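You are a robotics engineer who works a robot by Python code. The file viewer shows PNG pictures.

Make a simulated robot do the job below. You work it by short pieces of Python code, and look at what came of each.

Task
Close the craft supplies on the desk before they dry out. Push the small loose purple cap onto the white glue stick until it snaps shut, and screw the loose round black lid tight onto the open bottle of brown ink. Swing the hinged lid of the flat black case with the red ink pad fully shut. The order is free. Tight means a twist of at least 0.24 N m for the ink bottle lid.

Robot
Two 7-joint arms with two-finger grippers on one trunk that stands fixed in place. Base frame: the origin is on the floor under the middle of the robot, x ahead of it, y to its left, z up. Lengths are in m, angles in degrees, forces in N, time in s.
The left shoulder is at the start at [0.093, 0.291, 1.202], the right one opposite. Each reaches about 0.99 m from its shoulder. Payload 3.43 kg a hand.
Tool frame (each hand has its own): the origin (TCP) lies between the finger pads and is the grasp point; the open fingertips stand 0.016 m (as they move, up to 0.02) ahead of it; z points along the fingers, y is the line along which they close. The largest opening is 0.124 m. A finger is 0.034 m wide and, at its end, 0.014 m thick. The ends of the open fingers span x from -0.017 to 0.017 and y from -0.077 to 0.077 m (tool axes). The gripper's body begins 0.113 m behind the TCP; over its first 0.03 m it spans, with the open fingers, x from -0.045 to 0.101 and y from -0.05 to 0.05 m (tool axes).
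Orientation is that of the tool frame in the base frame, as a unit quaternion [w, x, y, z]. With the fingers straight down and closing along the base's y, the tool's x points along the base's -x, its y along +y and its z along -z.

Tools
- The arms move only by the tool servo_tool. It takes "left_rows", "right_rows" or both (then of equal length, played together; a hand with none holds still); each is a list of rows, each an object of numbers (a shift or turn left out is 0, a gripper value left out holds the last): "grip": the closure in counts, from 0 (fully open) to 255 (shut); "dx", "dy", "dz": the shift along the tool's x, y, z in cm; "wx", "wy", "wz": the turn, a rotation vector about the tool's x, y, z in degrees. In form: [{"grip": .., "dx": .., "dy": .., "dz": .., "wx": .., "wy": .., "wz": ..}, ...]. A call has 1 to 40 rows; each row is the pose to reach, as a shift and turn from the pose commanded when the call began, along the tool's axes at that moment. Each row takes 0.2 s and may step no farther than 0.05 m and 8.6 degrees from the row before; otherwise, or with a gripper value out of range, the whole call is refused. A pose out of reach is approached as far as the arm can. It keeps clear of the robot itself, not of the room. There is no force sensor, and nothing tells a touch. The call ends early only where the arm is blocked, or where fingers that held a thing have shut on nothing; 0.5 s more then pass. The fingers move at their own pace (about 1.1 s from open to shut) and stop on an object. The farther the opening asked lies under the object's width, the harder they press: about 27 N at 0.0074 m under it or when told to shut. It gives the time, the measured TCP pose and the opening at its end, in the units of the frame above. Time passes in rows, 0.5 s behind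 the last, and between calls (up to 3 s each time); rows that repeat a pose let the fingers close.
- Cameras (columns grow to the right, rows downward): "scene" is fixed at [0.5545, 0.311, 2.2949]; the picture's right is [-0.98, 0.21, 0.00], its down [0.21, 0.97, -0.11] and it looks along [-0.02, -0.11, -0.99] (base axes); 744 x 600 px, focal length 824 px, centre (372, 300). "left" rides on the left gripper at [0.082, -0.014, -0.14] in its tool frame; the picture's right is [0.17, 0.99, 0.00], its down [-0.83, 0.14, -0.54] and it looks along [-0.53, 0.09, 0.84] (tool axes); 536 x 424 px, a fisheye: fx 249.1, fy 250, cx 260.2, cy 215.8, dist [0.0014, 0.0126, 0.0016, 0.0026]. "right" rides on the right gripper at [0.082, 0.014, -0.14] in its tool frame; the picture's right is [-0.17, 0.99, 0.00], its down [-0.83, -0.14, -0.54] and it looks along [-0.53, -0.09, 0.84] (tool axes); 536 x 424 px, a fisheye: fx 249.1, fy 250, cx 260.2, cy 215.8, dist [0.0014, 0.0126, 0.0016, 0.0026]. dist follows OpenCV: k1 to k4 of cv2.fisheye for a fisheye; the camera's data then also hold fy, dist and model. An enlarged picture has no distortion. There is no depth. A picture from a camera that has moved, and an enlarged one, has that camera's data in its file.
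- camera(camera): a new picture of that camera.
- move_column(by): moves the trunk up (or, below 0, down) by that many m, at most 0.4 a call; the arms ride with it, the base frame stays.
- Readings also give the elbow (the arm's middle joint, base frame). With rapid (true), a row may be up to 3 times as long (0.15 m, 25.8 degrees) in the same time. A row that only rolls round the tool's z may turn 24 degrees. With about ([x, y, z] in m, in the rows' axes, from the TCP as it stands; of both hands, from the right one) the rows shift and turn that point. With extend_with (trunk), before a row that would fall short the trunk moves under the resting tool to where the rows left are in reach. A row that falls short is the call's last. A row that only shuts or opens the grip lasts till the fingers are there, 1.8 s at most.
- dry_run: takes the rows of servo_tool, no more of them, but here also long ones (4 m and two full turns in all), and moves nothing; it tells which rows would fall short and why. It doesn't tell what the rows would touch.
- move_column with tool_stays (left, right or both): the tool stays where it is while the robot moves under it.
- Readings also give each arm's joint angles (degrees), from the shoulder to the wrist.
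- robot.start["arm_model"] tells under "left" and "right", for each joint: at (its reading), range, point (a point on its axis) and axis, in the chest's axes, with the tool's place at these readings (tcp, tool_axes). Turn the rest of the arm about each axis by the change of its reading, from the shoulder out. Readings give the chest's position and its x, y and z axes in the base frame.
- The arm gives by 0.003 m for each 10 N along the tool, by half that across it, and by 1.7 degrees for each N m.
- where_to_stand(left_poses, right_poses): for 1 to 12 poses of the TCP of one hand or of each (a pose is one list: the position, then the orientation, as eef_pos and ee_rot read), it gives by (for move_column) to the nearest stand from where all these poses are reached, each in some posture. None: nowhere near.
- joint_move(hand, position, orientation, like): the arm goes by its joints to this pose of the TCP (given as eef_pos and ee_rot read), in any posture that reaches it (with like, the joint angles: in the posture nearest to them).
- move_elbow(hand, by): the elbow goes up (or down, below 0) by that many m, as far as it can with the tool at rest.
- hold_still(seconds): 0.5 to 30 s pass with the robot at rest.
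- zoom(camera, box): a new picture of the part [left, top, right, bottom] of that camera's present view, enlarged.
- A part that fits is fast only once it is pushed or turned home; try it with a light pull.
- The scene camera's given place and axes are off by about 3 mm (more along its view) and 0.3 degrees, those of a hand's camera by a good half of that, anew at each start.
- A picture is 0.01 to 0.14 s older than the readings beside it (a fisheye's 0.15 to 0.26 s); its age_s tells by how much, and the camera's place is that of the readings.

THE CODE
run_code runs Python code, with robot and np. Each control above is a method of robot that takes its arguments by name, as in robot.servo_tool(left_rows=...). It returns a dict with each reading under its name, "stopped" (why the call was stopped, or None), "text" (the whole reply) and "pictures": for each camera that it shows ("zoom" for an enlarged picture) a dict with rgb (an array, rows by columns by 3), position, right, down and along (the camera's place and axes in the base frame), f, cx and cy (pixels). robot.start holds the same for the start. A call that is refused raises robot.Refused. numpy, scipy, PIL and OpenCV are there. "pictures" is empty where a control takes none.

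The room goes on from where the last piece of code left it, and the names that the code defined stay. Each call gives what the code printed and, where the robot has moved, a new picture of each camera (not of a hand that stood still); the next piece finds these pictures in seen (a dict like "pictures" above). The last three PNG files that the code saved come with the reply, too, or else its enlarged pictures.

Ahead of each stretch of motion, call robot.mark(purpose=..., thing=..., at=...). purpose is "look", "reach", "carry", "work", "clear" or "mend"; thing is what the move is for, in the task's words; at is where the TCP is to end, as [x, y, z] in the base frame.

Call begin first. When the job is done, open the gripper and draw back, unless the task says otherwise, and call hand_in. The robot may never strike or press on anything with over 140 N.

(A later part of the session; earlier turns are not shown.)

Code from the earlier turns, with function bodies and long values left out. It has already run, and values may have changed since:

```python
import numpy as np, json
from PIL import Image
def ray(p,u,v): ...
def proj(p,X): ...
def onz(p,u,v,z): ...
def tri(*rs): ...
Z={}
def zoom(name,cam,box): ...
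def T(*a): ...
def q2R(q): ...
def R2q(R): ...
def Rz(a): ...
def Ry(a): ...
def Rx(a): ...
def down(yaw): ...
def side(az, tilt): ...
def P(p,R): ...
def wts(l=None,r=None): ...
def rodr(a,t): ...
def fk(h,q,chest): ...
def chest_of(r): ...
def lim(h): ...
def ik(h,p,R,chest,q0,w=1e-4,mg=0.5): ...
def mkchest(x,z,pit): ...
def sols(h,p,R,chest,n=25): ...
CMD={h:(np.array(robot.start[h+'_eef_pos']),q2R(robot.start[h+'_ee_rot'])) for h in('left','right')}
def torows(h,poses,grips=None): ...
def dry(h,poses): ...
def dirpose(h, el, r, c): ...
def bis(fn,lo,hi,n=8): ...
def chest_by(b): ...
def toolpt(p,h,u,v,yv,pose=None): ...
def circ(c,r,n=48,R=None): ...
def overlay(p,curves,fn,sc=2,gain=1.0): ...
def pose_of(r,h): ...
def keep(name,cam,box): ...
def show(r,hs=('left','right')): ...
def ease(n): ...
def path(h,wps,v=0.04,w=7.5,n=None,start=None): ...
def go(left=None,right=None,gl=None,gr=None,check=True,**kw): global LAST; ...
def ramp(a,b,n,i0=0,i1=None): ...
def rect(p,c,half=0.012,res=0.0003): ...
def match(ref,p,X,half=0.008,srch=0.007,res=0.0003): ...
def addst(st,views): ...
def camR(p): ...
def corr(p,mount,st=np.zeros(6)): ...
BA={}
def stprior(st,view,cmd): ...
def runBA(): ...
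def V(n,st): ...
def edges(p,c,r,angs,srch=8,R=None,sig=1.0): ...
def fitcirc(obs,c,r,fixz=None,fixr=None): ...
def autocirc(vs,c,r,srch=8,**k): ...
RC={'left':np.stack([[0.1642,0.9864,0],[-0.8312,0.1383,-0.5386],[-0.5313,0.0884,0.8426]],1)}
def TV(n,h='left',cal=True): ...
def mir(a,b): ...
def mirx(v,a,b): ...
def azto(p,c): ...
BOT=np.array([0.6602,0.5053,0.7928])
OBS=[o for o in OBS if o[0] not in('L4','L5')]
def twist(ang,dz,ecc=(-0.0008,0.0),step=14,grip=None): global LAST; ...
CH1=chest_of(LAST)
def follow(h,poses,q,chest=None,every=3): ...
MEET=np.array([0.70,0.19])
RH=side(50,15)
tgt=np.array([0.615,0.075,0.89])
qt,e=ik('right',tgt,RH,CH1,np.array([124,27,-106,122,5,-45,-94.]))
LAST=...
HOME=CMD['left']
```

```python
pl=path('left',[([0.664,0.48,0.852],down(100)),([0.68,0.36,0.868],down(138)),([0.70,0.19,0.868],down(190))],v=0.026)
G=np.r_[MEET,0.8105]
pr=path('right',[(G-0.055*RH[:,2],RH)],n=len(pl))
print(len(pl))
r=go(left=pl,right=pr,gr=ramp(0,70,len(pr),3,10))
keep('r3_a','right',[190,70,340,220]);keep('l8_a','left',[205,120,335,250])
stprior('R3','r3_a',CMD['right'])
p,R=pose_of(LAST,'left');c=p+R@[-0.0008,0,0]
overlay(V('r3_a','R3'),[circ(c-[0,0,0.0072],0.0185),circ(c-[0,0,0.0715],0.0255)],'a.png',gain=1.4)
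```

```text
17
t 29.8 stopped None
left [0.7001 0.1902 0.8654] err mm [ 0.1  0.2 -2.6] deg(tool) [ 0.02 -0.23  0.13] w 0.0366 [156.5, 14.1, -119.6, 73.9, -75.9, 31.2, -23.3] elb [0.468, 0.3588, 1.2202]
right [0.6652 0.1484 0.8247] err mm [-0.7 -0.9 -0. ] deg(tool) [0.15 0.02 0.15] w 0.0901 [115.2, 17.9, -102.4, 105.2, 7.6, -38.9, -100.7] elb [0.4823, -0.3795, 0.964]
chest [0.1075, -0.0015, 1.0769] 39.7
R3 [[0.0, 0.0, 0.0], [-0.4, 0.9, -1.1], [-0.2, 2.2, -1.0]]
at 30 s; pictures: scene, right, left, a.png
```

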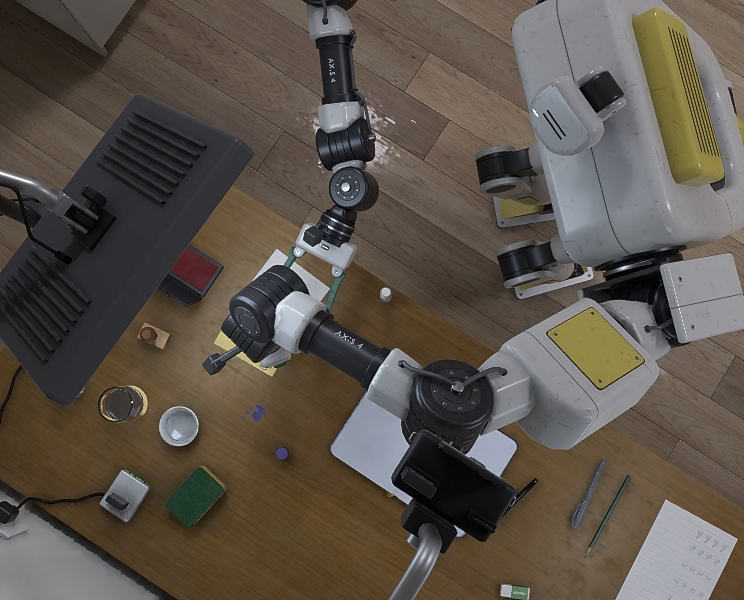

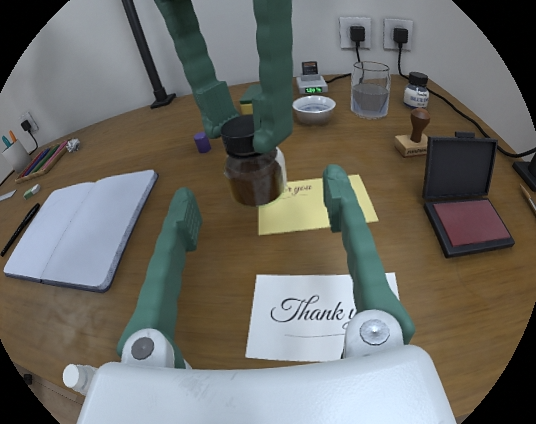

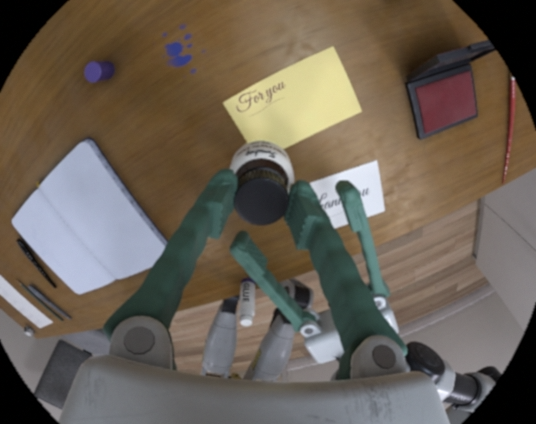

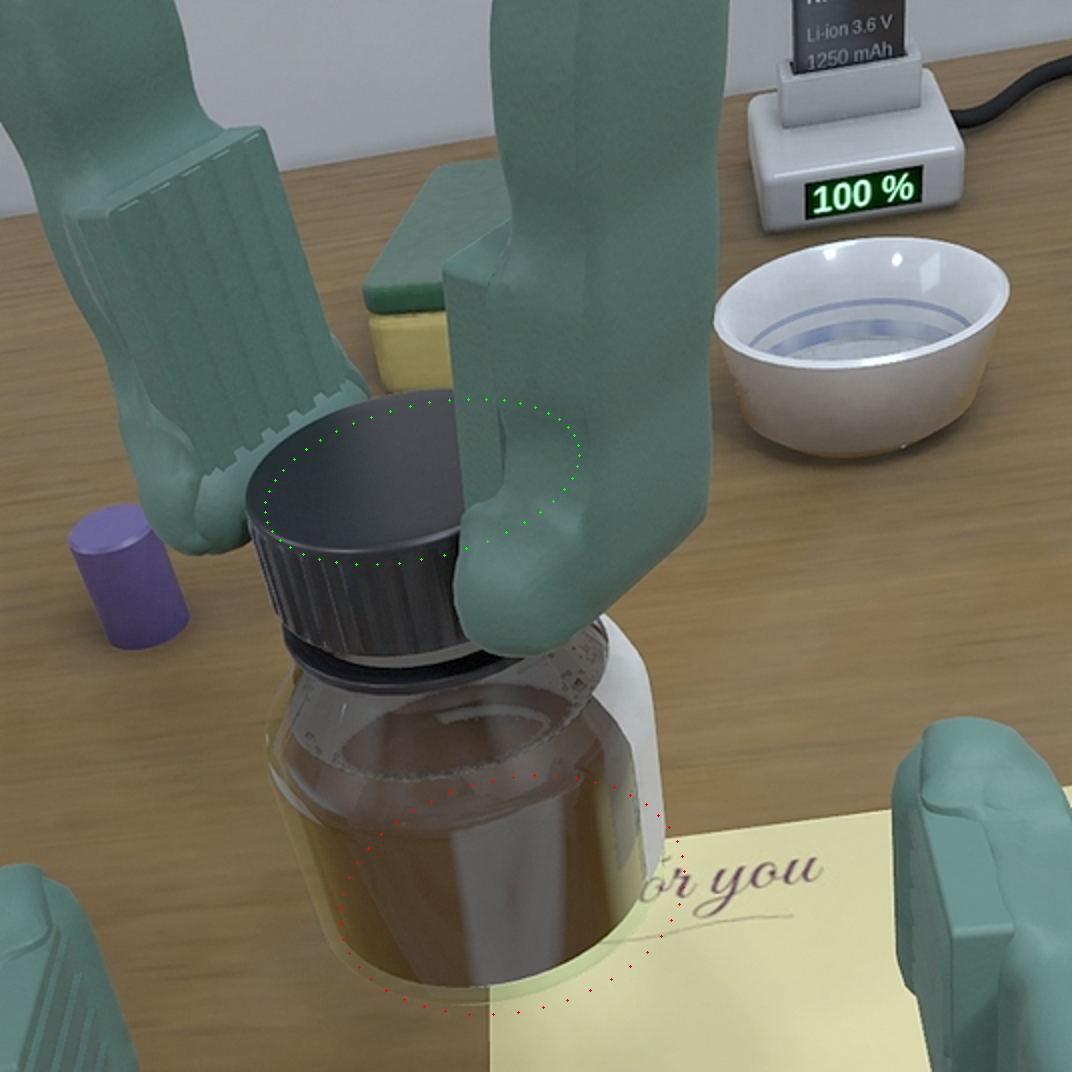

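```python
keep('r3_b','right',[235,160,395,250]);keep('r3_c','right',[235,255,405,375]);keep('r3_d','right',[50,350,110,405]);keep('r3_e','right',[390,110,536,270]);keep('r3_f','right',[150,170,240,270]);keep('r3_g','right',[300,150,400,250])
keep('l8_b','left',[140,10,240,110]);keep('l8_c','left',[210,30,400,230]);keep('l8_d','left',[215,270,275,330]);keep('l8_e','left',[390,30,510,150]);keep('l8_f','left',[70,45,130,100])
stprior('L8','l8_b',CMD['left']);addst('L8',['l8_b','l8_c']);addst('R3',['r3_b','r3_c']);runBA()
RC['right']=np.array([[-0.1655,-0.8305,-0.5319],[0.9862,-0.1394,-0.0893],[0,-0.5393,0.8421]])
v=V('r3_a','R3')
p,R=pose_of(LAST,'left');c=p+R@[-0.0008,0,0]
lt=autocirc([(V('l8_a','L8'),190+np.arange(-70,71,4))],c-[0,0,0.0075],0.0185,srch=8,fixr=0.0185);print('lid top (left cam)',lt)
pts=np.array([(246,497),(256,462),(290,428),(340,404),(400,392),(440,391)])/2
print('lid top (right cam)',fitcirc([(v,pts)],lt[0][:3],0.0185,fixr=0.0185,fixz=lt[0][2]))
c=lt[0][:3]
overlay(v,[circ(c,0.0185),circ(c-[0,0,0.0635],0.025)],'a.png',gain=1.4)
overlay(Z['r3_f'],[],'b.png',gain=1.4);overlay(Z['r3_g'],[],'c.png',gain=1.4)
```

```text
L8 [[0.0, 0.0, 0.0], [1.2, 1.1, 0.3], [0.5, 1.0, 3.2]]
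L8 l8_c c0 [ 5.9 -4.5] 0.99
L8 l8_c c3 [ 5.5 -3.8] 0.99
L8 l8_c c4 [ 5.1 -2.7] 0.99
L8 l8_c c6 [ 3.3 -2.6] 0.99
L8 l8_c c7 [ 4.7 -1.9] 0.99
L8 l8_c c10 [ 3.9 -2.5] 0.97
L8 l8_c c11 [ 3.5 -2.7] 0.96
L8 l8_b s0 [ 2.8 -2.4] 0.96
L8 l8_b s1 [ 2.4 -2. ] 0.99
L8 l8_b s2 [ 2.7 -2. ] 0.97
L8 l8_b s3 [ 2.7 -2.3] 0.99
R3 r3_c c2 [ 2.5 -0.1] 0.99
R3 r3_c c3 [1.5 0.9] 0.96
R3 r3_b c4 [0.7 0.1] 0.97
R3 r3_b c5 [ 1.9 -0.9] 0.98
R3 r3_b c7 [ 0.5 -0.3] 0.99
R3 r3_c c9 [2.4 0.4] 0.96
R3 r3_b c10 [ 1.4 -0.7] 0.97
cost 36.51002906039478 n 90 zd 0.7417 +- 0.0018
S [ 0.4  0.7  1.5 -0.1 -1.9 -0.3]
L [-1.5 -0.4  2.1 -0.7 -3.   1.5]
R [ 1.1 -0.7 -3.   0.5 -1.   1.3]
sdL [0.4 1.  1.5 1.2 1.3 1.3]
L0 [ 1.  -0.   0.4 -0.2 -0.9  1.3]
L1 [-0.1 -0.8  1.8  0.   0.1  0.5]
L2 [ 0.2 -0.1  0.3 -0.2 -0.  -0.5]
L3 [ 0.1  0.1 -0.3 -0.3  0.5  0.1]
L5 [ 0.6  1.  -0.   0.6  0.3  0.1]
L8 [ 0.6  0.9  0.1  0.7 -0.1 -8.6]
R1 [ 0.3  0.3 -0.1  0.5  0.1 -1.8]
R3 [-0.2  1.1 -0.9 -0.4  0.   1.6]
lid top (left cam) (array([0.695 , 0.1909, 0.8538, 0.0185]), 0.058)
lid top (right cam) (array([0.705 , 0.2041, 0.8538, 0.0185]), 0.394)
at 30 s; pictures: a.png, b.png, c.png
```

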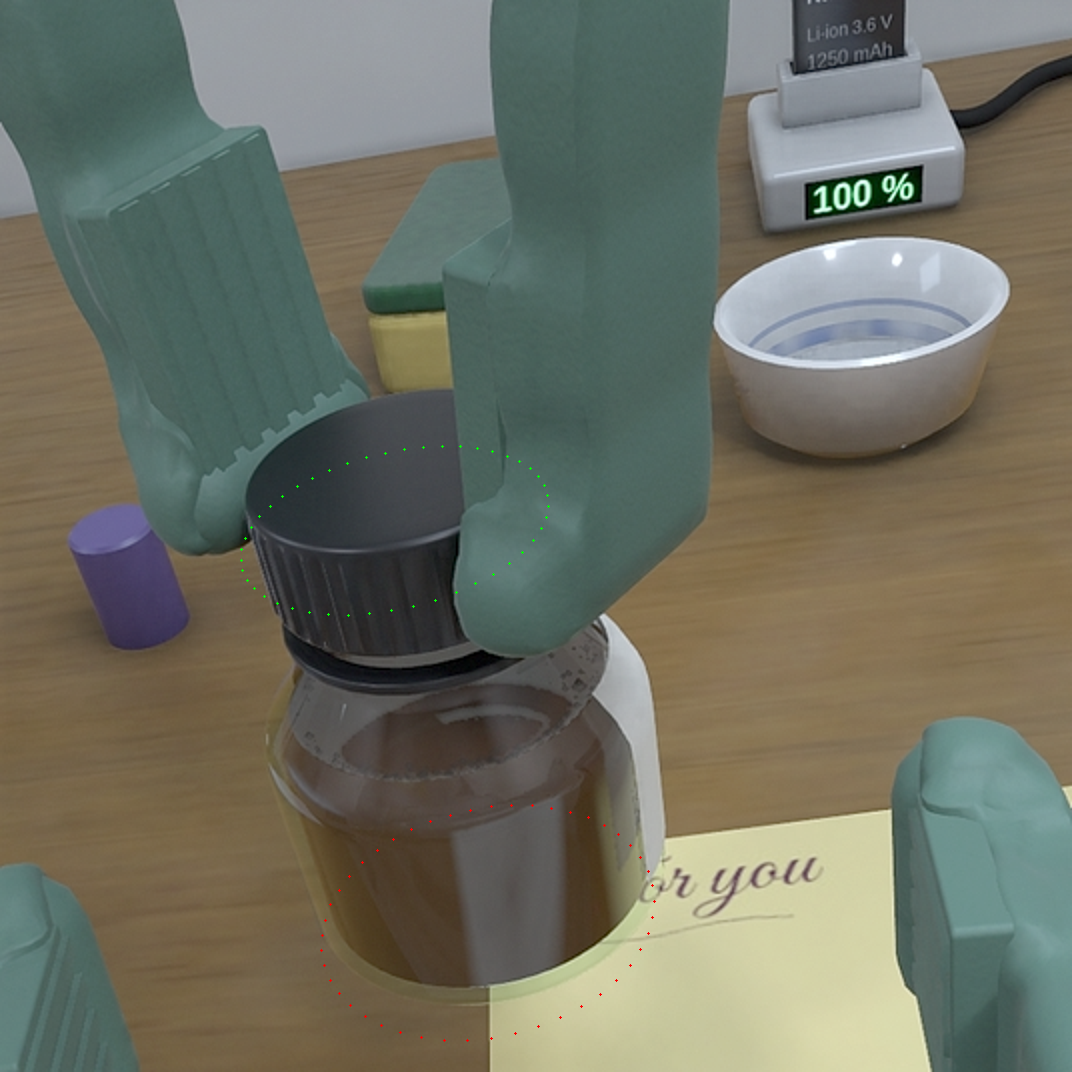

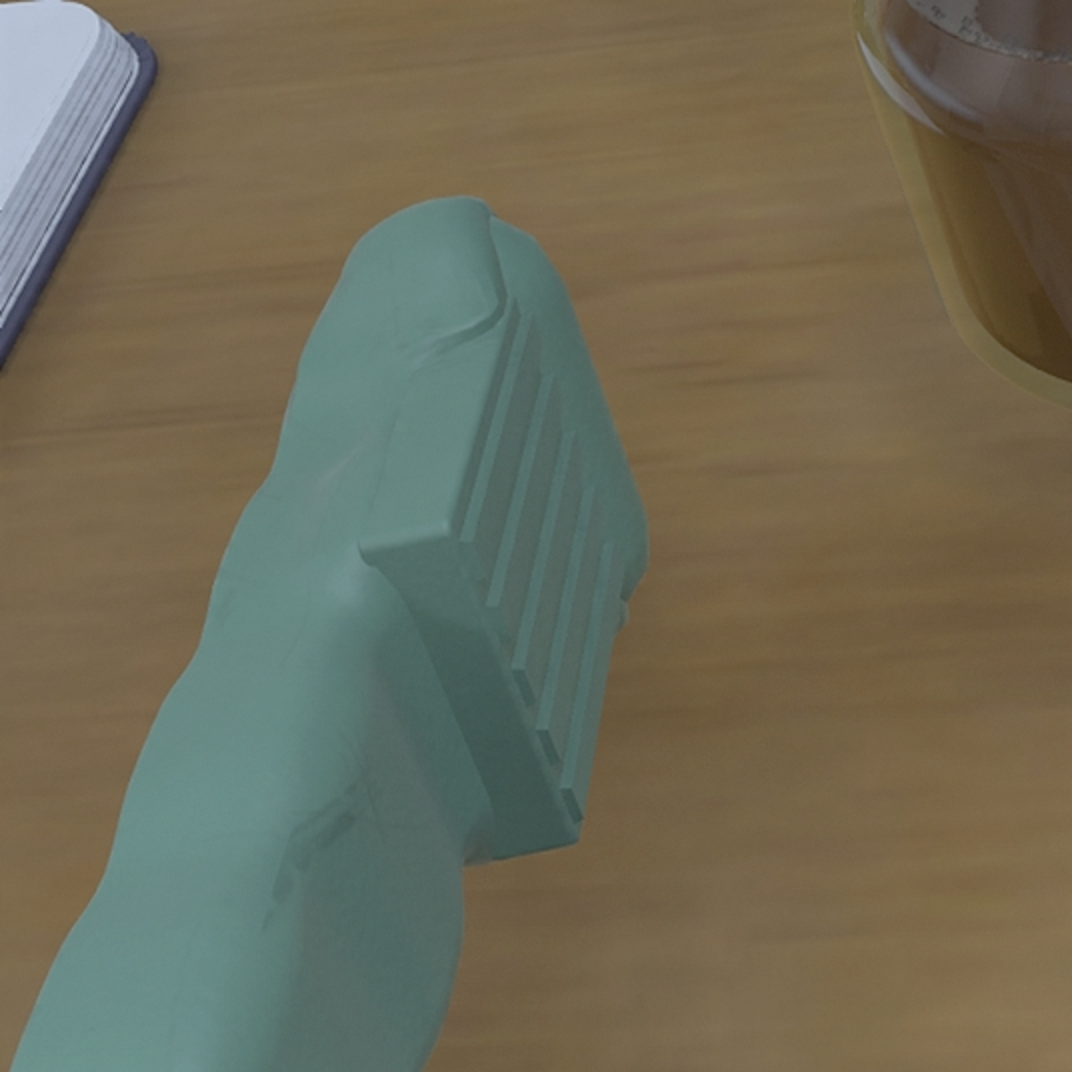

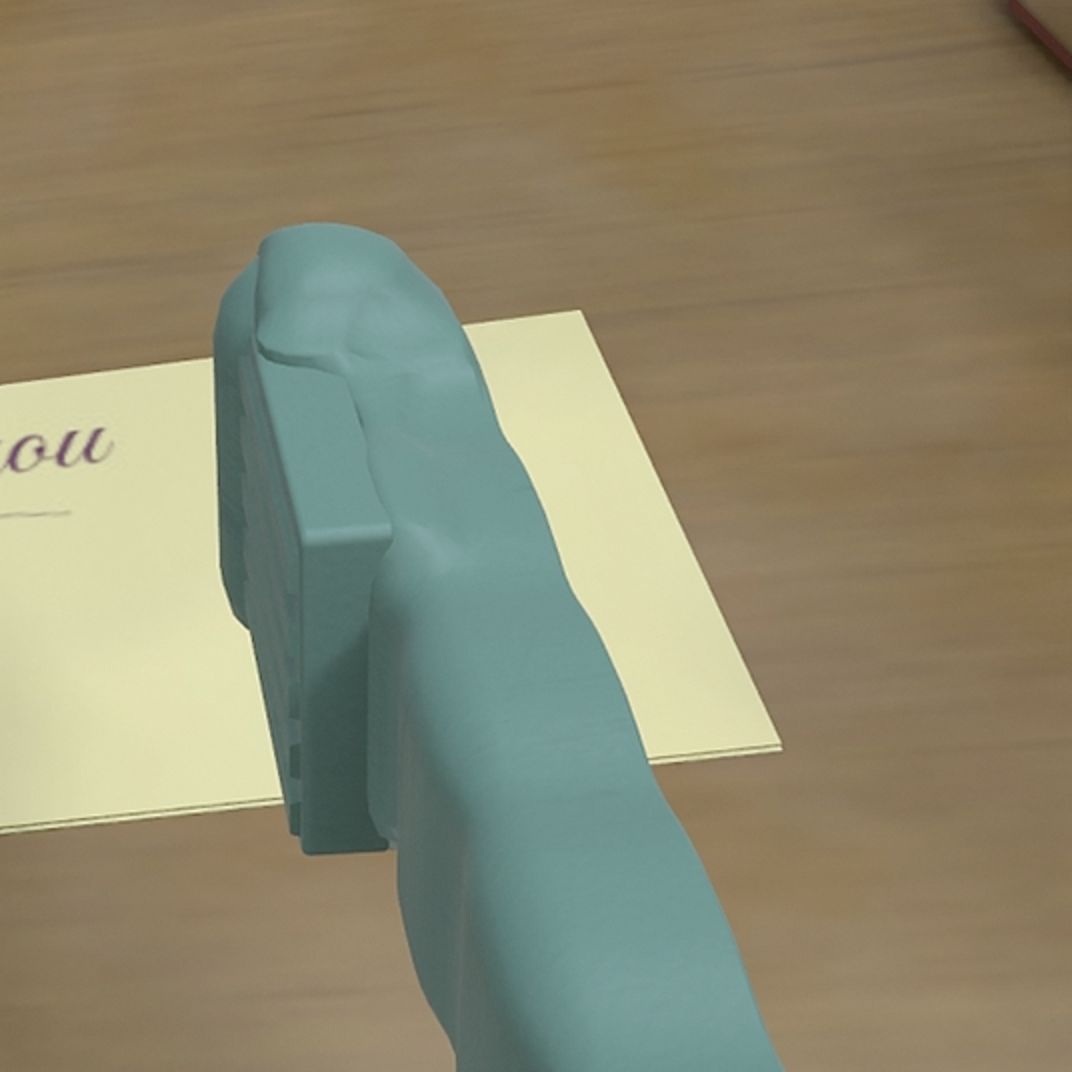

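```python
OBS8=[o for o in OBS if o[0]=='L8'];OBS=[o for o in OBS if o[0]!='L8'];runBA()
g,hh=TV('r3_f','right'),TV('r3_g','right')
print(mir((449,530),(303,540)),mir((578,838),(303,853)),mirx(g,(449,530),(578,838)),mirx(hh,(303,540),(303,853)),sep='\n')
robot.mark(purpose='reach',thing='bottle of brown ink (to hold it)',at=[0.702,0.193,0.809])
G=np.array([0.7001,0.191,0.809])+0.003*RH[:,2]
pr=path('right',[(G,RH)],n=7)
r=go(right=pr+[pr[-1]]*2,gr=ramp(70,105,7,3,7)+[135,185])
show(r)
keep('r4_a','right',[185,110,335,260]);keep('l9_a','left',[185,100,345,260])
```

```text
cost 17.9612480564439 n 79 zd 0.7412 +- 0.0018
S [ 0.3  0.2  4.1 -1.8 -1.6 -0.8]
L [-0.1  0.2  2.9 -1.1 -0.8  1.1]
R [-0.2 -1.  -1.   0.9 -1.2  1.1]
sdL [0.8 1.1 1.7 1.3 1.4 1.4]
L0 [ 0.4 -0.1  0.  -0.4 -0.1  0.6]
L1 [ 0.  -0.6  1.3  0.1  0.  -0.1]
L2 [ 0.3  0.1 -0.  -0.1 -0.  -0.9]
L3 [ 0.3  0.1 -0.1 -0.3  0.2  0. ]
L5 [0.7 0.9 0.1 0.6 0.1 0.2]
R1 [ 0.3  0.4 -0.1  0.5  0.1 -1.8]
R3 [-0.2  1.1 -0.8 -0.3 -0.   1.7]
(array([ 0.0153,  0.0419, -0.0251]), [5.231645823101821e-05, 5.231645823102064e-05])
(array([-0.0075,  0.0417, -0.0253]), [0.00017019129586682877, 0.00017019129586684937])
(array([ 0.012 , -0.0446, -0.0194]), [9.724545951100917e-05, 9.72454595110239e-05])
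(array([ 0.0121,  0.0431, -0.0198]), [0.0001041064571465414, 0.00010410645714654884])
t 32.6 stopped None
right [0.7023 0.1941 0.8082] err mm [ 0.3  0.9 -0. ] deg(tool) [0.15 0.02 0.15] w 0.0468 [113.8, 10.4, -101.1, 92.3, 5.9, -33.5, -99.5] elb [0.4893, -0.3288, 0.953]
chest [0.1075, -0.0012, 1.0769] 39.7
t 32.6 stopped None
left [0.7004 0.1906 0.8658] err mm [ 0.4  0.6 -2.2] deg(tool) [-0.1  -0.12  0.24] w 0.0366 [156.5, 14.2, -119.5, 74.1, -75.7, 31.1, -23.3] elb [0.4718, 0.358, 1.2238]
right [0.7023 0.1941 0.8082] err mm [ 0.3  0.9 -0. ] deg(tool) [0.15 0.02 0.15] w 0.0468 [113.8, 10.4, -101.1, 92.3, 5.9, -33.5, -99.5] elb [0.4893, -0.3288, 0.953]
chest [0.1075, -0.0012, 1.0769] 39.7
at 33 s; pictures: scene, right, 440_zoom.png, 441_zoom.png
```

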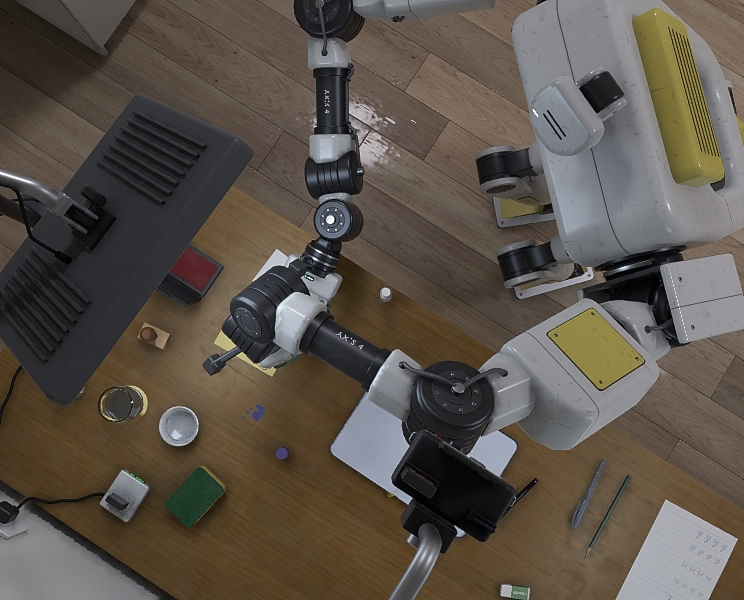

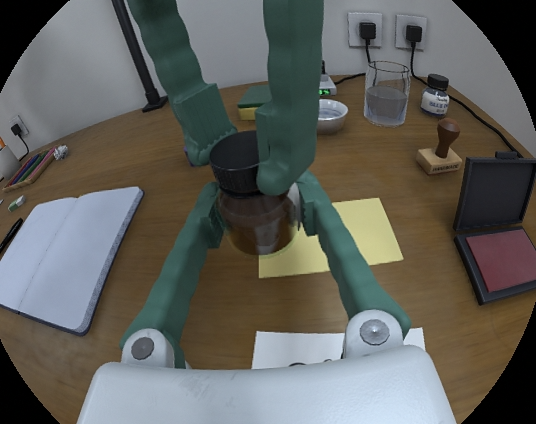

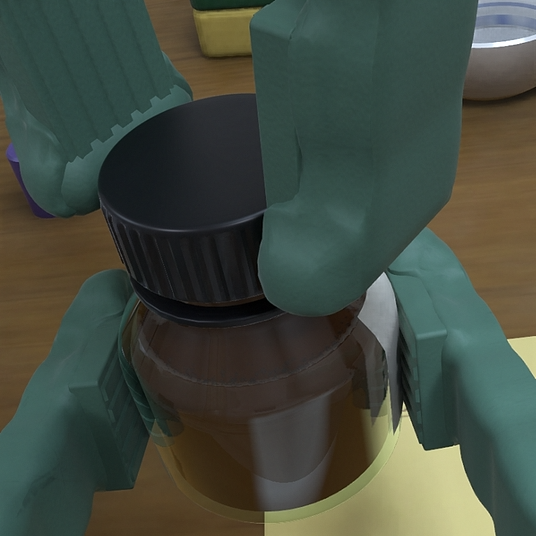

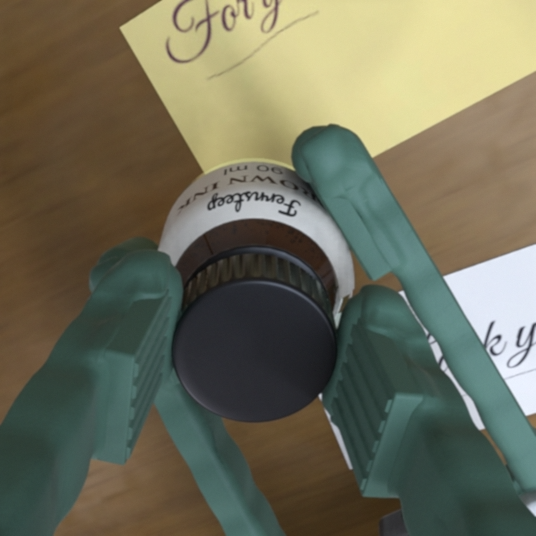

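```python
def snapR(k):
    keep(f'r{k}_a','right',[185,110,335,260]);keep(f'r{k}_b','right',[235,185,425,295]);keep(f'r{k}_c','right',[235,290,445,380]);keep(f'r{k}_e','right',[330,0,536,206]);keep(f'r{k}_f','right',[0,130,200,340])
def snapL(k):
    keep(f'l{k}_a','left',[185,100,345,260]);keep(f'l{k}_z','left',[225,150,297,222])
snapR(4);snapL(9);keep('l9_b','left',[140,10,240,110]);keep('l9_c','left',[210,30,400,230]);keep('l9_d','left',[215,270,275,330]);keep('l9_e','left',[390,30,510,150]);keep('l9_f','left',[70,45,130,100])
stprior('L9','l9_b',pose_of(LAST,'left'));stprior('R4','r4_b',pose_of(LAST,'right'));addst('L9',['l9_b','l9_c']);addst('R4',['r4_b','r4_c']);runBA()
robot.mark(purpose='work',thing='screw the black lid tight',at=[0.70,0.19,0.8676])
r=twist(36,0.0004,ecc=(-0.0004,0),step=6)
snapR(5);snapL(10)
def pair(a,b,fn,gain=1.6):
    im=np.hstack([Z[a]['rgb'],Z[b]['rgb']]);Image.fromarray((255*(im/255.)**(1/gain)).astype(np.uint8)).save(fn)
pair('r4_a','r5_a','a.png');pair('l9_z','l10_z','b.png');pair('l9_a','l10_a','c.png')
```

```text
L9 [[0.0, 0.0, 0.0], [1.4, 0.2, -0.6], [1.4, 0.2, -0.6]]
R4 [[0.0, 0.0, 0.0], [0.4, 0.6, -1.5], [0.4, 0.6, -1.5]]
L9 l9_c c0 [ 3.6 -0.3] 0.99
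L9 l9_c c3 [ 3.6 -0.1] 0.99
L9 l9_c c4 [3.8 0.4] 0.99
L9 l9_c c6 [3.1 1.3] 0.99
L9 l9_c c7 [4.  0.9] 0.99
L9 l9_c c8 [ 3.3 -0. ] 0.97
L9 l9_c c10 [3.2 1. ] 0.97
L9 l9_c c11 [3.2 1. ] 0.94
L9 l9_b s0 [3.1 1.4] 0.96
L9 l9_b s1 [3.1 1.7] 0.98
L9 l9_b s2 [3.3 1.6] 0.97
L9 l9_b s3 [3.2 1.5] 0.99
R4 r4_c c3 [0.9 2.7] 1.0
R4 r4_b c4 [0.3 1.9] 0.98
R4 r4_c c5 [1.6 0.8] 0.98
R4 r4_b c7 [-0.1  1.3] 0.98
cost 21.924802272304348 n 95 zd 0.7414 +- 0.0018
S [ 0.3  0.5  2.8 -1.1 -1.7 -0.5]
L [-0.6 -0.1  2.6 -1.2 -1.8  1.2]
R [ 0.4 -0.9 -2.   0.2 -1.7  0.7]
sdL [0.4 1.  1.5 1.2 1.2 1.3]
L0 [ 0.5 -0.1  0.2 -0.3 -0.3  0.8]
L1 [-0.  -0.7  1.6  0.   0.   0.1]
L2 [ 0.3  0.   0.2 -0.1 -0.  -0.8]
L3 [ 0.2  0.1 -0.1 -0.4  0.3  0. ]
L5 [0.7 1.  0.1 0.6 0.1 0.2]
L9 [ 0.8  0.2 -0.9  0.1  0.1 -0.5]
R1 [ 0.2  0.5 -0.1  0.8  0.1 -2.5]
R3 [-0.3  1.2 -0.9 -0.2  0.1  1.1]
R4 [ 0.4  0.2 -0.8 -0.4 -0.1  0.5]
t 34.7 stopped None
left [0.7003 0.189  0.8663] err mm [ 0.3 -0.8 -1.3] deg(tool) [-0.36 -0.03 -1.18] w 0.0366 [158.9, 13.2, -124.3, 75.3, -71.0, 34.5, -55.5] elb [0.4631, 0.3516, 1.2341]
right [0.7034 0.1943 0.8088] err mm [1.4 1.1 0.6] deg(tool) [-1.43  0.01  0.36] w 0.0458 [113.6, 10.0, -101.1, 92.6, 6.5, -35.8, -99.8] elb [0.4892, -0.3265, 0.9537]
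chest [0.1074, -0.0012, 1.0769] 39.7
[("left joints allow a turn about the tool's z of", [130.0, -230.0])]
at 35 s; pictures: scene, left, a.png, b.png, c.png
```

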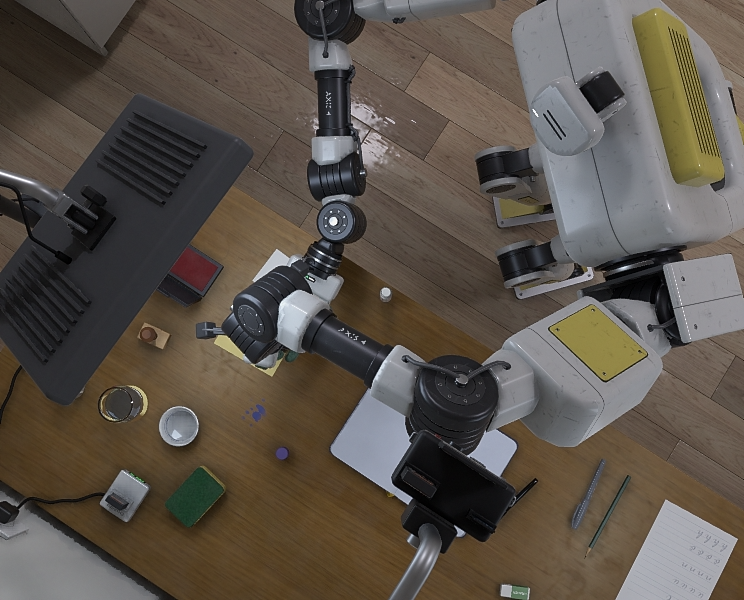

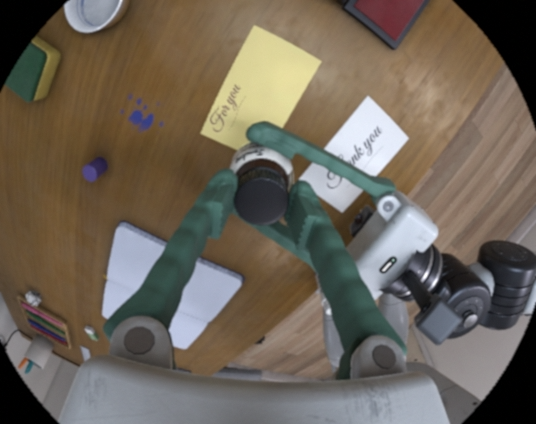

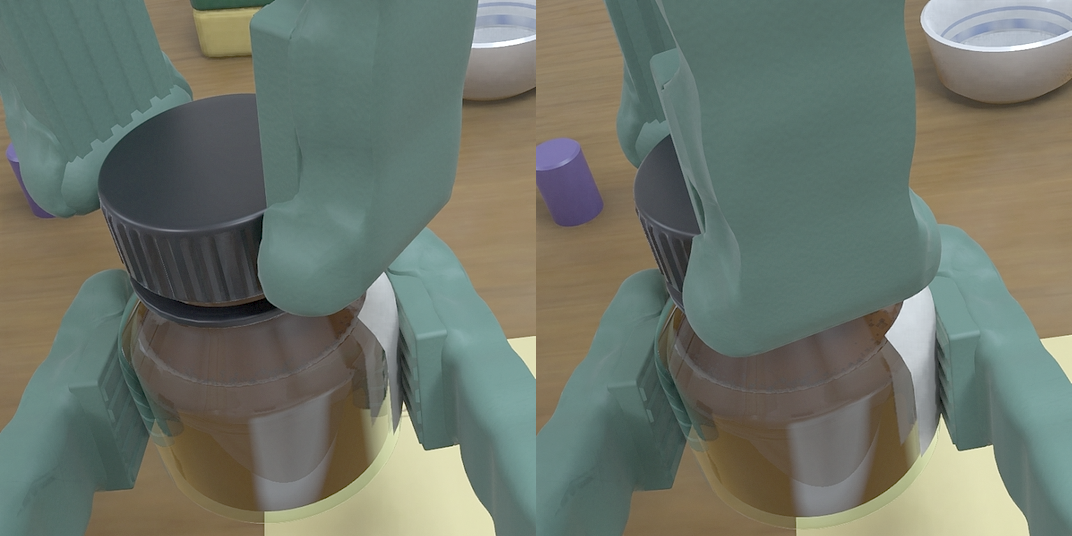

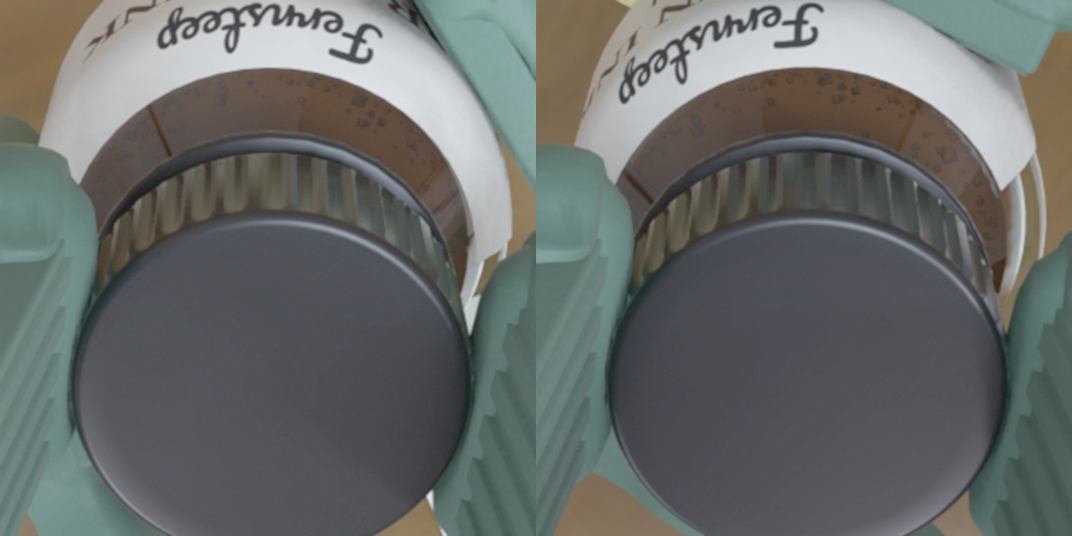

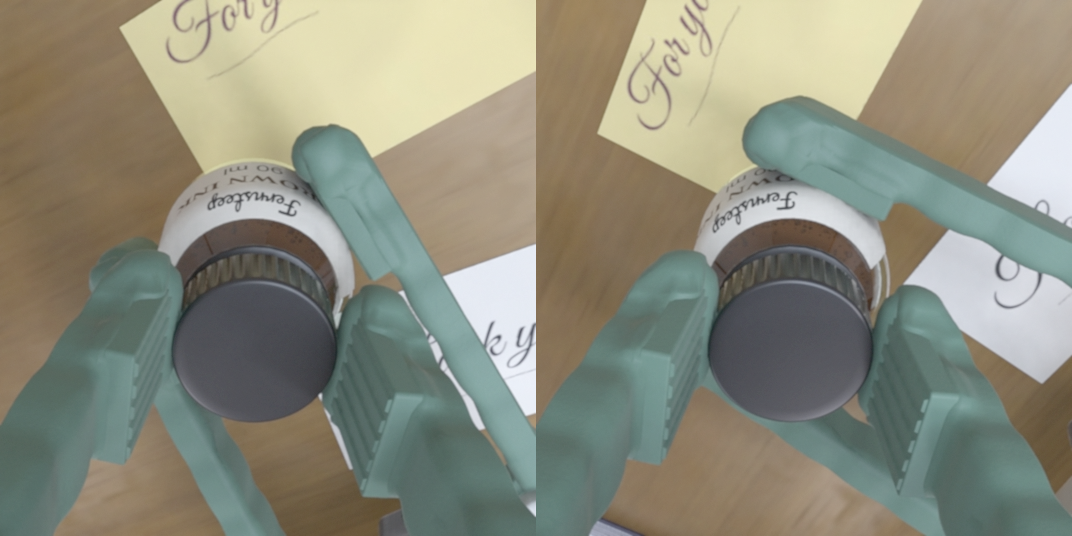

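```python
c=np.array([0.4915,0.145,0.8135])
vs=[V('l9_d','L9'),V('l_glue','L0'),V('s_glue','S'),V('r3_d','R3')]
for v in vs: print(proj(v,c))
im=np.hstack([Z['l9_d']['rgb'],Z['r3_d']['rgb']]);Image.fromarray(im).save('a.png')
im=np.hstack([Z['l9_e']['rgb'],Z['r1_e']['rgb']]);Image.fromarray((255*(im/255.)**(1/1.5)).astype(np.uint8)).save('b.png')
e0=onz(V('s_ink','S'),363,165,0.779)-BOT;print('label edge at start',np.degrees(np.arctan2(e0[1],e0[0])))
p,R=pose_of(LAST,'left');e1=onz(V('l10_z','L10'),1003-536,191,p[2]-0.0375)-p;print('now',np.degrees(np.arctan2(e1[1],e1[0])),e1)
qL=np.array(LAST['left_joint angles']);qR=np.array(LAST['right_joint angles'])
def sided(az,t): return side(az,t)@Rz(180)
for t in (75,65,55):
    for az in (-20,-40,-60,-80,-110,-150,170):
        q,e=ik('left',np.array([0.4915,0.145,0.835]),sided(az,t),CH1,np.r_[qL[:6],110],mg=3);print(t,az,np.round(q),round(e,4),np.round(fk('left',q,CH1)[2][3],2))
for az in (45,55,65):
    q,e=ik('right',np.array([0.4915,0.145,0.768]),side(az,15),CH1,qR,mg=3);print('R',az,np.round(q),round(e,4),np.round(fk('right',q,CH1)[2][3:6],2))
```

```text
[[250.6007 451.3184]]
[[218.5213 252.8572]]
[[391.1398 260.9395]]
[[256.8461 249.921 ]]
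label edge at start -99.62988810456257
now -91.3971925703681 [-0.0005 -0.0213 -0.0375]
75 -20 [147.  32. -92. 132. -81.   2. 169.] 0.0238 [0.45 0.47 1.16]
75 -40 [ 155.   33. -102.  135.  -69.    3.  154.] 0.0 [0.43 0.47 1.2 ]
75 -60 [152.  36. -99. 133. -69.   6. 129.] 0.0 [0.43 0.49 1.18]
75 -80 [149.  38. -98. 129. -69.  12. 104.] 0.0 [0.43 0.5  1.17]
75 -110 [ 153.   36. -104.  123.  -65.   21.   71.] 0.0 [0.43 0.49 1.19]
75 -150 [ 156.   28. -110.  114.  -67.   31.   28.] 0.0 [0.44 0.44 1.21]
75 170 [ 167.   14. -126.  111.  -56.   40.   -8.] 0.0 [0.43 0.36 1.28]
65 -20 [142.  37. -88. 140. -81.  -9. 169.] 0.0376 [0.44 0.5  1.14]
65 -40 [ 167.   33. -120.  141.  -50.   -8.  153.] 0.0065 [0.4  0.48 1.25]
65 -60 [144.  45. -92. 138. -67.  -2. 125.] 0.0 [0.41 0.54 1.13]
65 -80 [ 148.   47. -100.  132.  -59.    9.  100.] 0.0 [0.39 0.55 1.15]
65 -110 [ 155.   42. -111.  122.  -53.   25.   66.] 0.0 [0.4  0.52 1.18]
65 -150 [ 162.   26. -124.  109.  -52.   44.   26.] 0.0 [0.43 0.44 1.24]
65 170 [ 167.    8. -133.  103.  -53.   53.  -13.] 0.0 [0.44 0.32 1.28]
55 -20 [ 167.   31. -124.  141.  -49.  -20.  169.] 0.0523 [0.41 0.46 1.26]
55 -40 [ 167.   37. -126.  141.  -41.  -16.  145.] 0.0328 [0.39 0.5  1.24]
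55 -60 [ 167.   47. -129.  141.  -33.   -8.  117.] 0.0058 [0.36 0.55 1.22]
55 -80 [143.  55. -99. 134. -51.   7.  93.] 0.0 [0.36 0.59 1.12]
55 -110 [ 148.   48. -108.  120.  -50.   29.   61.] 0.0 [0.39 0.56 1.14]
55 -150 [ 159.   26. -127.  103.  -48.   54.   22.] 0.0 [0.44 0.44 1.22]
55 170 [ 165.    2. -140.   94.  -52.   66.  -19.] 0.0 [0.45 0.28 1.26]
R 45 [  90.   10. -112.  121.   62.  -55. -160.] 0.0 [[ 0.41 -0.33  0.81]
 [ 0.3  -0.08  0.78]
 [ 0.32 -0.02  0.83]]
R 55 [  98.   18. -111.  123.   36.  -48. -137.] 0.0 [[ 0.43 -0.38  0.86]
 [ 0.35 -0.12  0.8 ]
 [ 0.36 -0.05  0.83]]
R 65 [ 104.   23. -110.  121.   21.  -36. -123.] 0.0 [[ 0.45 -0.41  0.9 ]
 [ 0.4  -0.15  0.82]
 [ 0.39 -0.07  0.83]]
at 35 s; pictures: a.png, b.png
```

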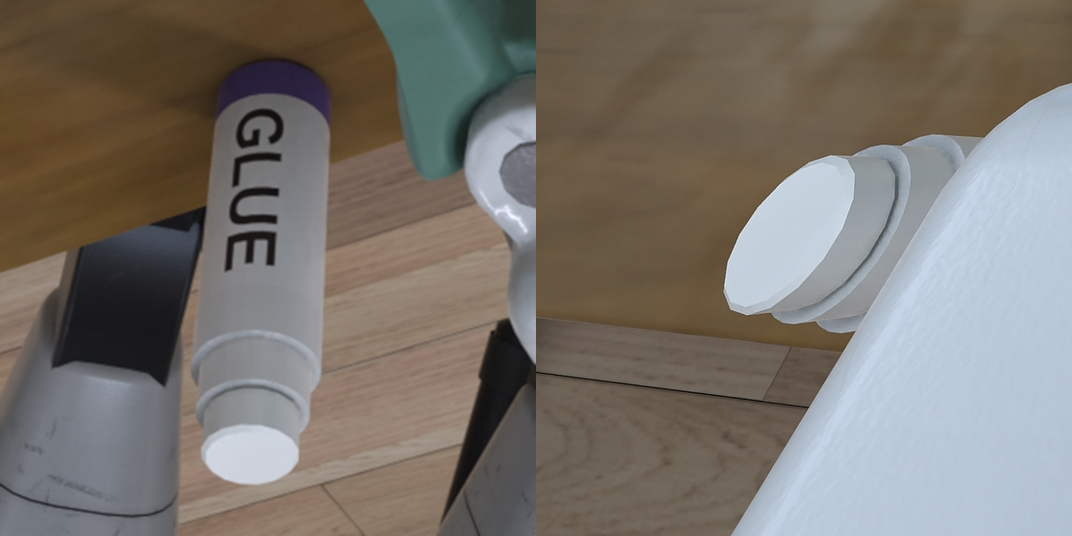

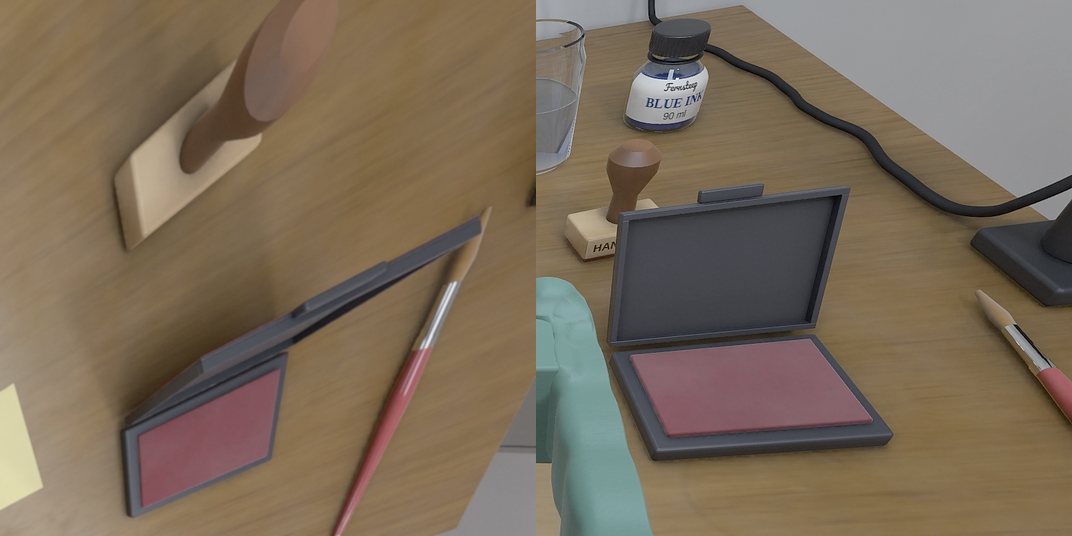

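```python
def ease(n):   # smooth start, long soft end, so that pictures at the end are not stale
    t=(np.arange(1,20*n+1)-0.5)/20;a=min(n*0.4,3.0);b=min(n*0.6,4.5)
    v=np.sin(np.pi/2*np.clip(t/a,0,1))*np.sin(np.pi/2*np.clip((n-t)/b,0,1))**2
    s=np.cumsum(v);return (s/s[-1])[19::20]
c=np.array([0.4915,0.145,0.8135])
gt=autocirc([(v,azto(v,c)+180+np.arange(-70,71,7)) for v in (V('l9_d','L9'),V('l_glue','L0'),V('r3_d','R3'))],[0.4928,0.145,0.8135],0.008,srch=10);print('glue top',gt,onz(V('s_glue','S'),375,266,gt[0][2]))
GL=gt[0][:3].copy()
R2_=side(60,15);G2=np.r_[GL[:2],0.7685]-0.004*R2_[:,2]
pr=path('right',[(CMD['right'][0]-0.08*RH[:,2],RH),([0.565,0.025,0.812],side(55,15)),(G2-0.052*R2_[:,2],R2_)],n=20)
def clear(poses,c,w):
    m=9
    for p,R in poses:
        for s in(-1,1):
            for t in np.linspace(0,1,15):
                x=p+R@[0,s*((w/2+0.007)*t+0.04*(1-t)),-0.113+0.128*t];m=min(m,np.linalg.norm(x[:2]-c[:2]))
    return m-0.011-0.011
print('clearance',clear(pr,GL,0.08))
pl=path('left',[([0.682,0.35,0.868],down(150)),([0.663,0.485,0.853],down(147)),([0.661,0.505,0.8158],down(146))],n=18)
print(max(np.linalg.norm(a[0]-b[0]) for a,b in zip(pl,pl[1:])))
if clear(pr,GL,0.08)>0.012:
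    robot.mark(purpose='clear',thing='bottle of brown ink (right hand lets go)',at=[float(a) for a in CMD['right'][0]])
    r=go(right=[CMD['right']],gr=90)
    robot.mark(purpose='carry',thing='bottle of brown ink back to its place',at=[0.661,0.505,0.8158])
    r=go(left=[CMD['left']]*2+pl,right=pr)
    keep('l11_a','left',[185,100,345,260]);keep('r6_a','right',[195,90,335,230])
```

```text
glue top (array([0.494 , 0.1456, 0.8157, 0.0084]), 0.154) [0.4941 0.1455 0.8157]
clearance 0.03234043975909484
0.025927173070473195
t 35.7 stopped None
right [0.7028 0.1936 0.8084] err mm [0.8 0.4 0.2] deg(tool) [-0.05  0.02 -0.  ] w 0.0799 [113.8, 10.4, -101.2, 92.4, 6.0, -34.0, -99.7] elb [0.4899, -0.3323, 0.9523]
chest [0.1075, -0.0013, 1.0769] 39.7
t 40.1 stopped None
left [0.6616 0.5041 0.816 ] err mm [ 0.6 -0.9  0.2] deg(tool) [-0.29 -0.15  0.08] w 0.0366 [159.2, 45.0, -132.4, 77.0, -74.6, 24.5, -96.5] elb [0.3855, 0.5446, 1.1875]
right [0.4652 0.0992 0.7831] err mm [-1.8  0.4  0.1] deg(tool) [-0.09 -0.07  0.08] w 0.0799 [98.6, 28.1, -110.1, 131.3, 30.2, -42.8, -136.3] elb [0.4213, -0.4452, 0.8709]
chest [0.1075, -0.0012, 1.0767] 39.7
at 40 s; pictures: scene, right, left, 469_zoom.png, 470_zoom.png
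```

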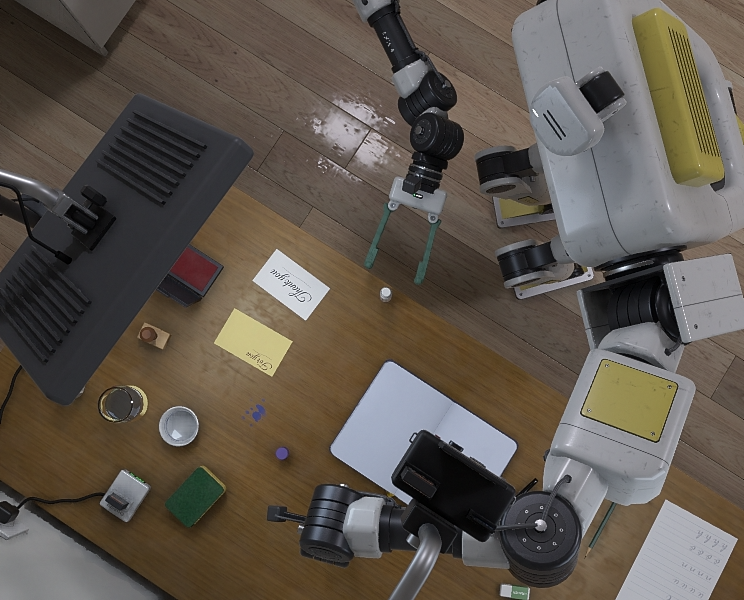

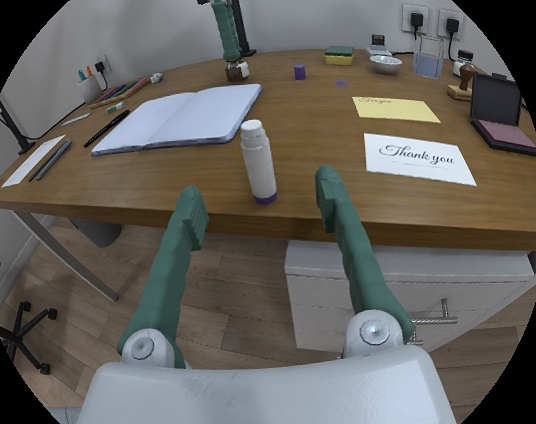

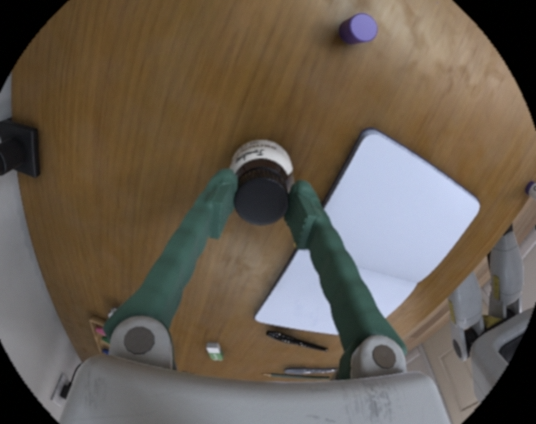

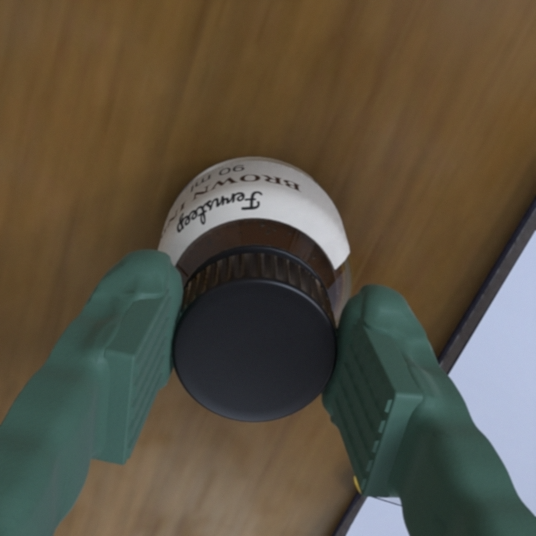

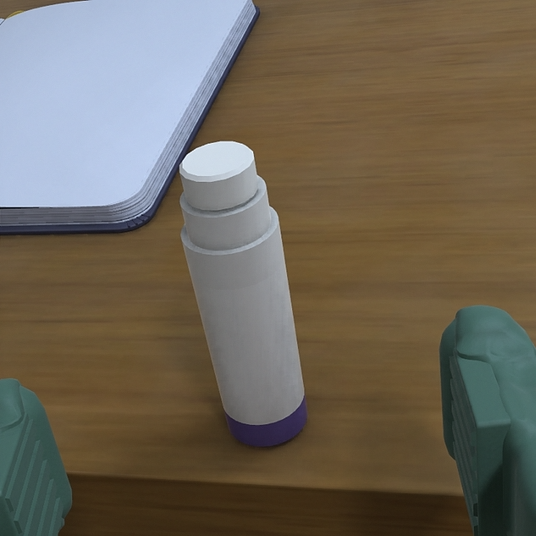

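```python
keep('r6_b','right',[340,85,490,200]);keep('r6_c','right',[285,55,360,100]);keep('r6_d','right',[215,45,260,90]);keep('l11_b','left',[325,0,395,60]);keep('s_g','scene',[220,385,320,475])
stprior('R6','r6_a',CMD['right']);stprior('L11','l11_b',pose_of(LAST,'left'));addst('R6',['r6_c','r6_b']);runBA()
c=np.array([0.7414,0.3892,0.7685])
cap=autocirc([(v,azto(v,c)+180+np.arange(-70,71,7)) for v in (V('l11_b','L11'),V('l_cap','L0'),V('s_cap','S'),V('l9_f','L9'),V('l2_f','L2'),V('r1_d','R1'))],c,0.0112,srch=8);print('cap',cap)
CAP=cap[0][:3].copy()
v=V('r6_a','R6');zd=BA['zd']
overlay(v,[circ(GL,0.0084),circ([*GL[:2],zd],0.0112),circ([*GL[:2],0.800],0.0112),circ([*GL[:2],0.8085],0.0098)],'a.png',gain=1.3)
overlay(V('r6_d','R6'),[circ([0.6605,0.505,zd+0.002],0.0245)],'b.png',gain=1.3,sc=1)
overlay(V('l2_f','L2'),[circ(CAP,0.0112),circ([*CAP[:2],zd],0.0112)],'c.png',gain=1.3,sc=1)
```

```text
R6 [[0.0, 0.0, 0.0], [-1.3, 1.2, -0.3], [0.5, 0.6, -0.6]]
L11 [[0.0, 0.0, 0.0], [1.4, -1.1, 1.0], [1.4, -1.1, 1.0]]
R6 r6_b c0 [-2.   0.6] 0.97
R6 r6_b c1 [ 0.4 -1.2] 0.97
R6 r6_b c2 [-0.5 -2.1] 0.99
R6 r6_b c3 [-2.7 -0.2] 0.99
R6 r6_b c4 [-3.2 -1. ] 0.94
R6 r6_b c5 [-0.9 -2.7] 0.96
R6 r6_c c6 [-1.7 -3.6] 0.99
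R6 r6_b c7 [-4.5 -2.5] 0.97
R6 r6_b c8 [-1.4 -0.3] 0.98
R6 r6_b c9 [-0.7 -1.2] 0.95
R6 r6_b c10 [-2.8 -3.2] 0.93
R6 r6_b c11 [-2.1 -3.6] 0.87
R6 r6_c s0 [-2.5 -4.7] 0.96
R6 r6_c s1 [-2.9 -5.5] 0.92
R6 r6_c s2 [-3.1 -5.1] 0.95
R6 r6_c s3 [-2.6 -4.9] 0.98
cost 31.83031756094725 n 111 zd 0.7413 +- 0.0018
S [ 0.2  0.5  3.9 -1.2 -1.7 -1.1]
L [-0.7 -0.2  2.8 -1.  -1.3  0.9]
R [-0.1 -1.2 -1.5 -1.2 -0.2 -1. ]
sdL [0.4 1.  1.5 1.1 1.2 1.2]
L0 [ 0.7 -0.2  0.2 -0.3 -0.4  0.9]
L1 [-0.  -0.6  1.6  0.1  0.1  0.1]
L2 [ 0.2  0.1  0.2 -0.1  0.  -0.7]
L3 [ 0.2  0.  -0.1 -0.4  0.3 -0.1]
L5 [0.7 0.9 0.1 0.5 0.2 0.1]
L9 [ 0.9  0.3 -0.9  0.2  0.1 -0.4]
R1 [ 0.3  0.2 -0.2  2.1  0.1 -2.8]
R3 [-0.1  1.2 -1.  -0.   0.1  0.7]
R4 [ 0.5  0.1 -0.9 -0.4 -0.   0.1]
R6 [-0.9  0.9 -0.  -1.1 -0.3  0.8]
cap (array([0.742 , 0.3884, 0.7679, 0.0112]), 0.196)
at 40 s; pictures: a.png, b.png, c.png
```

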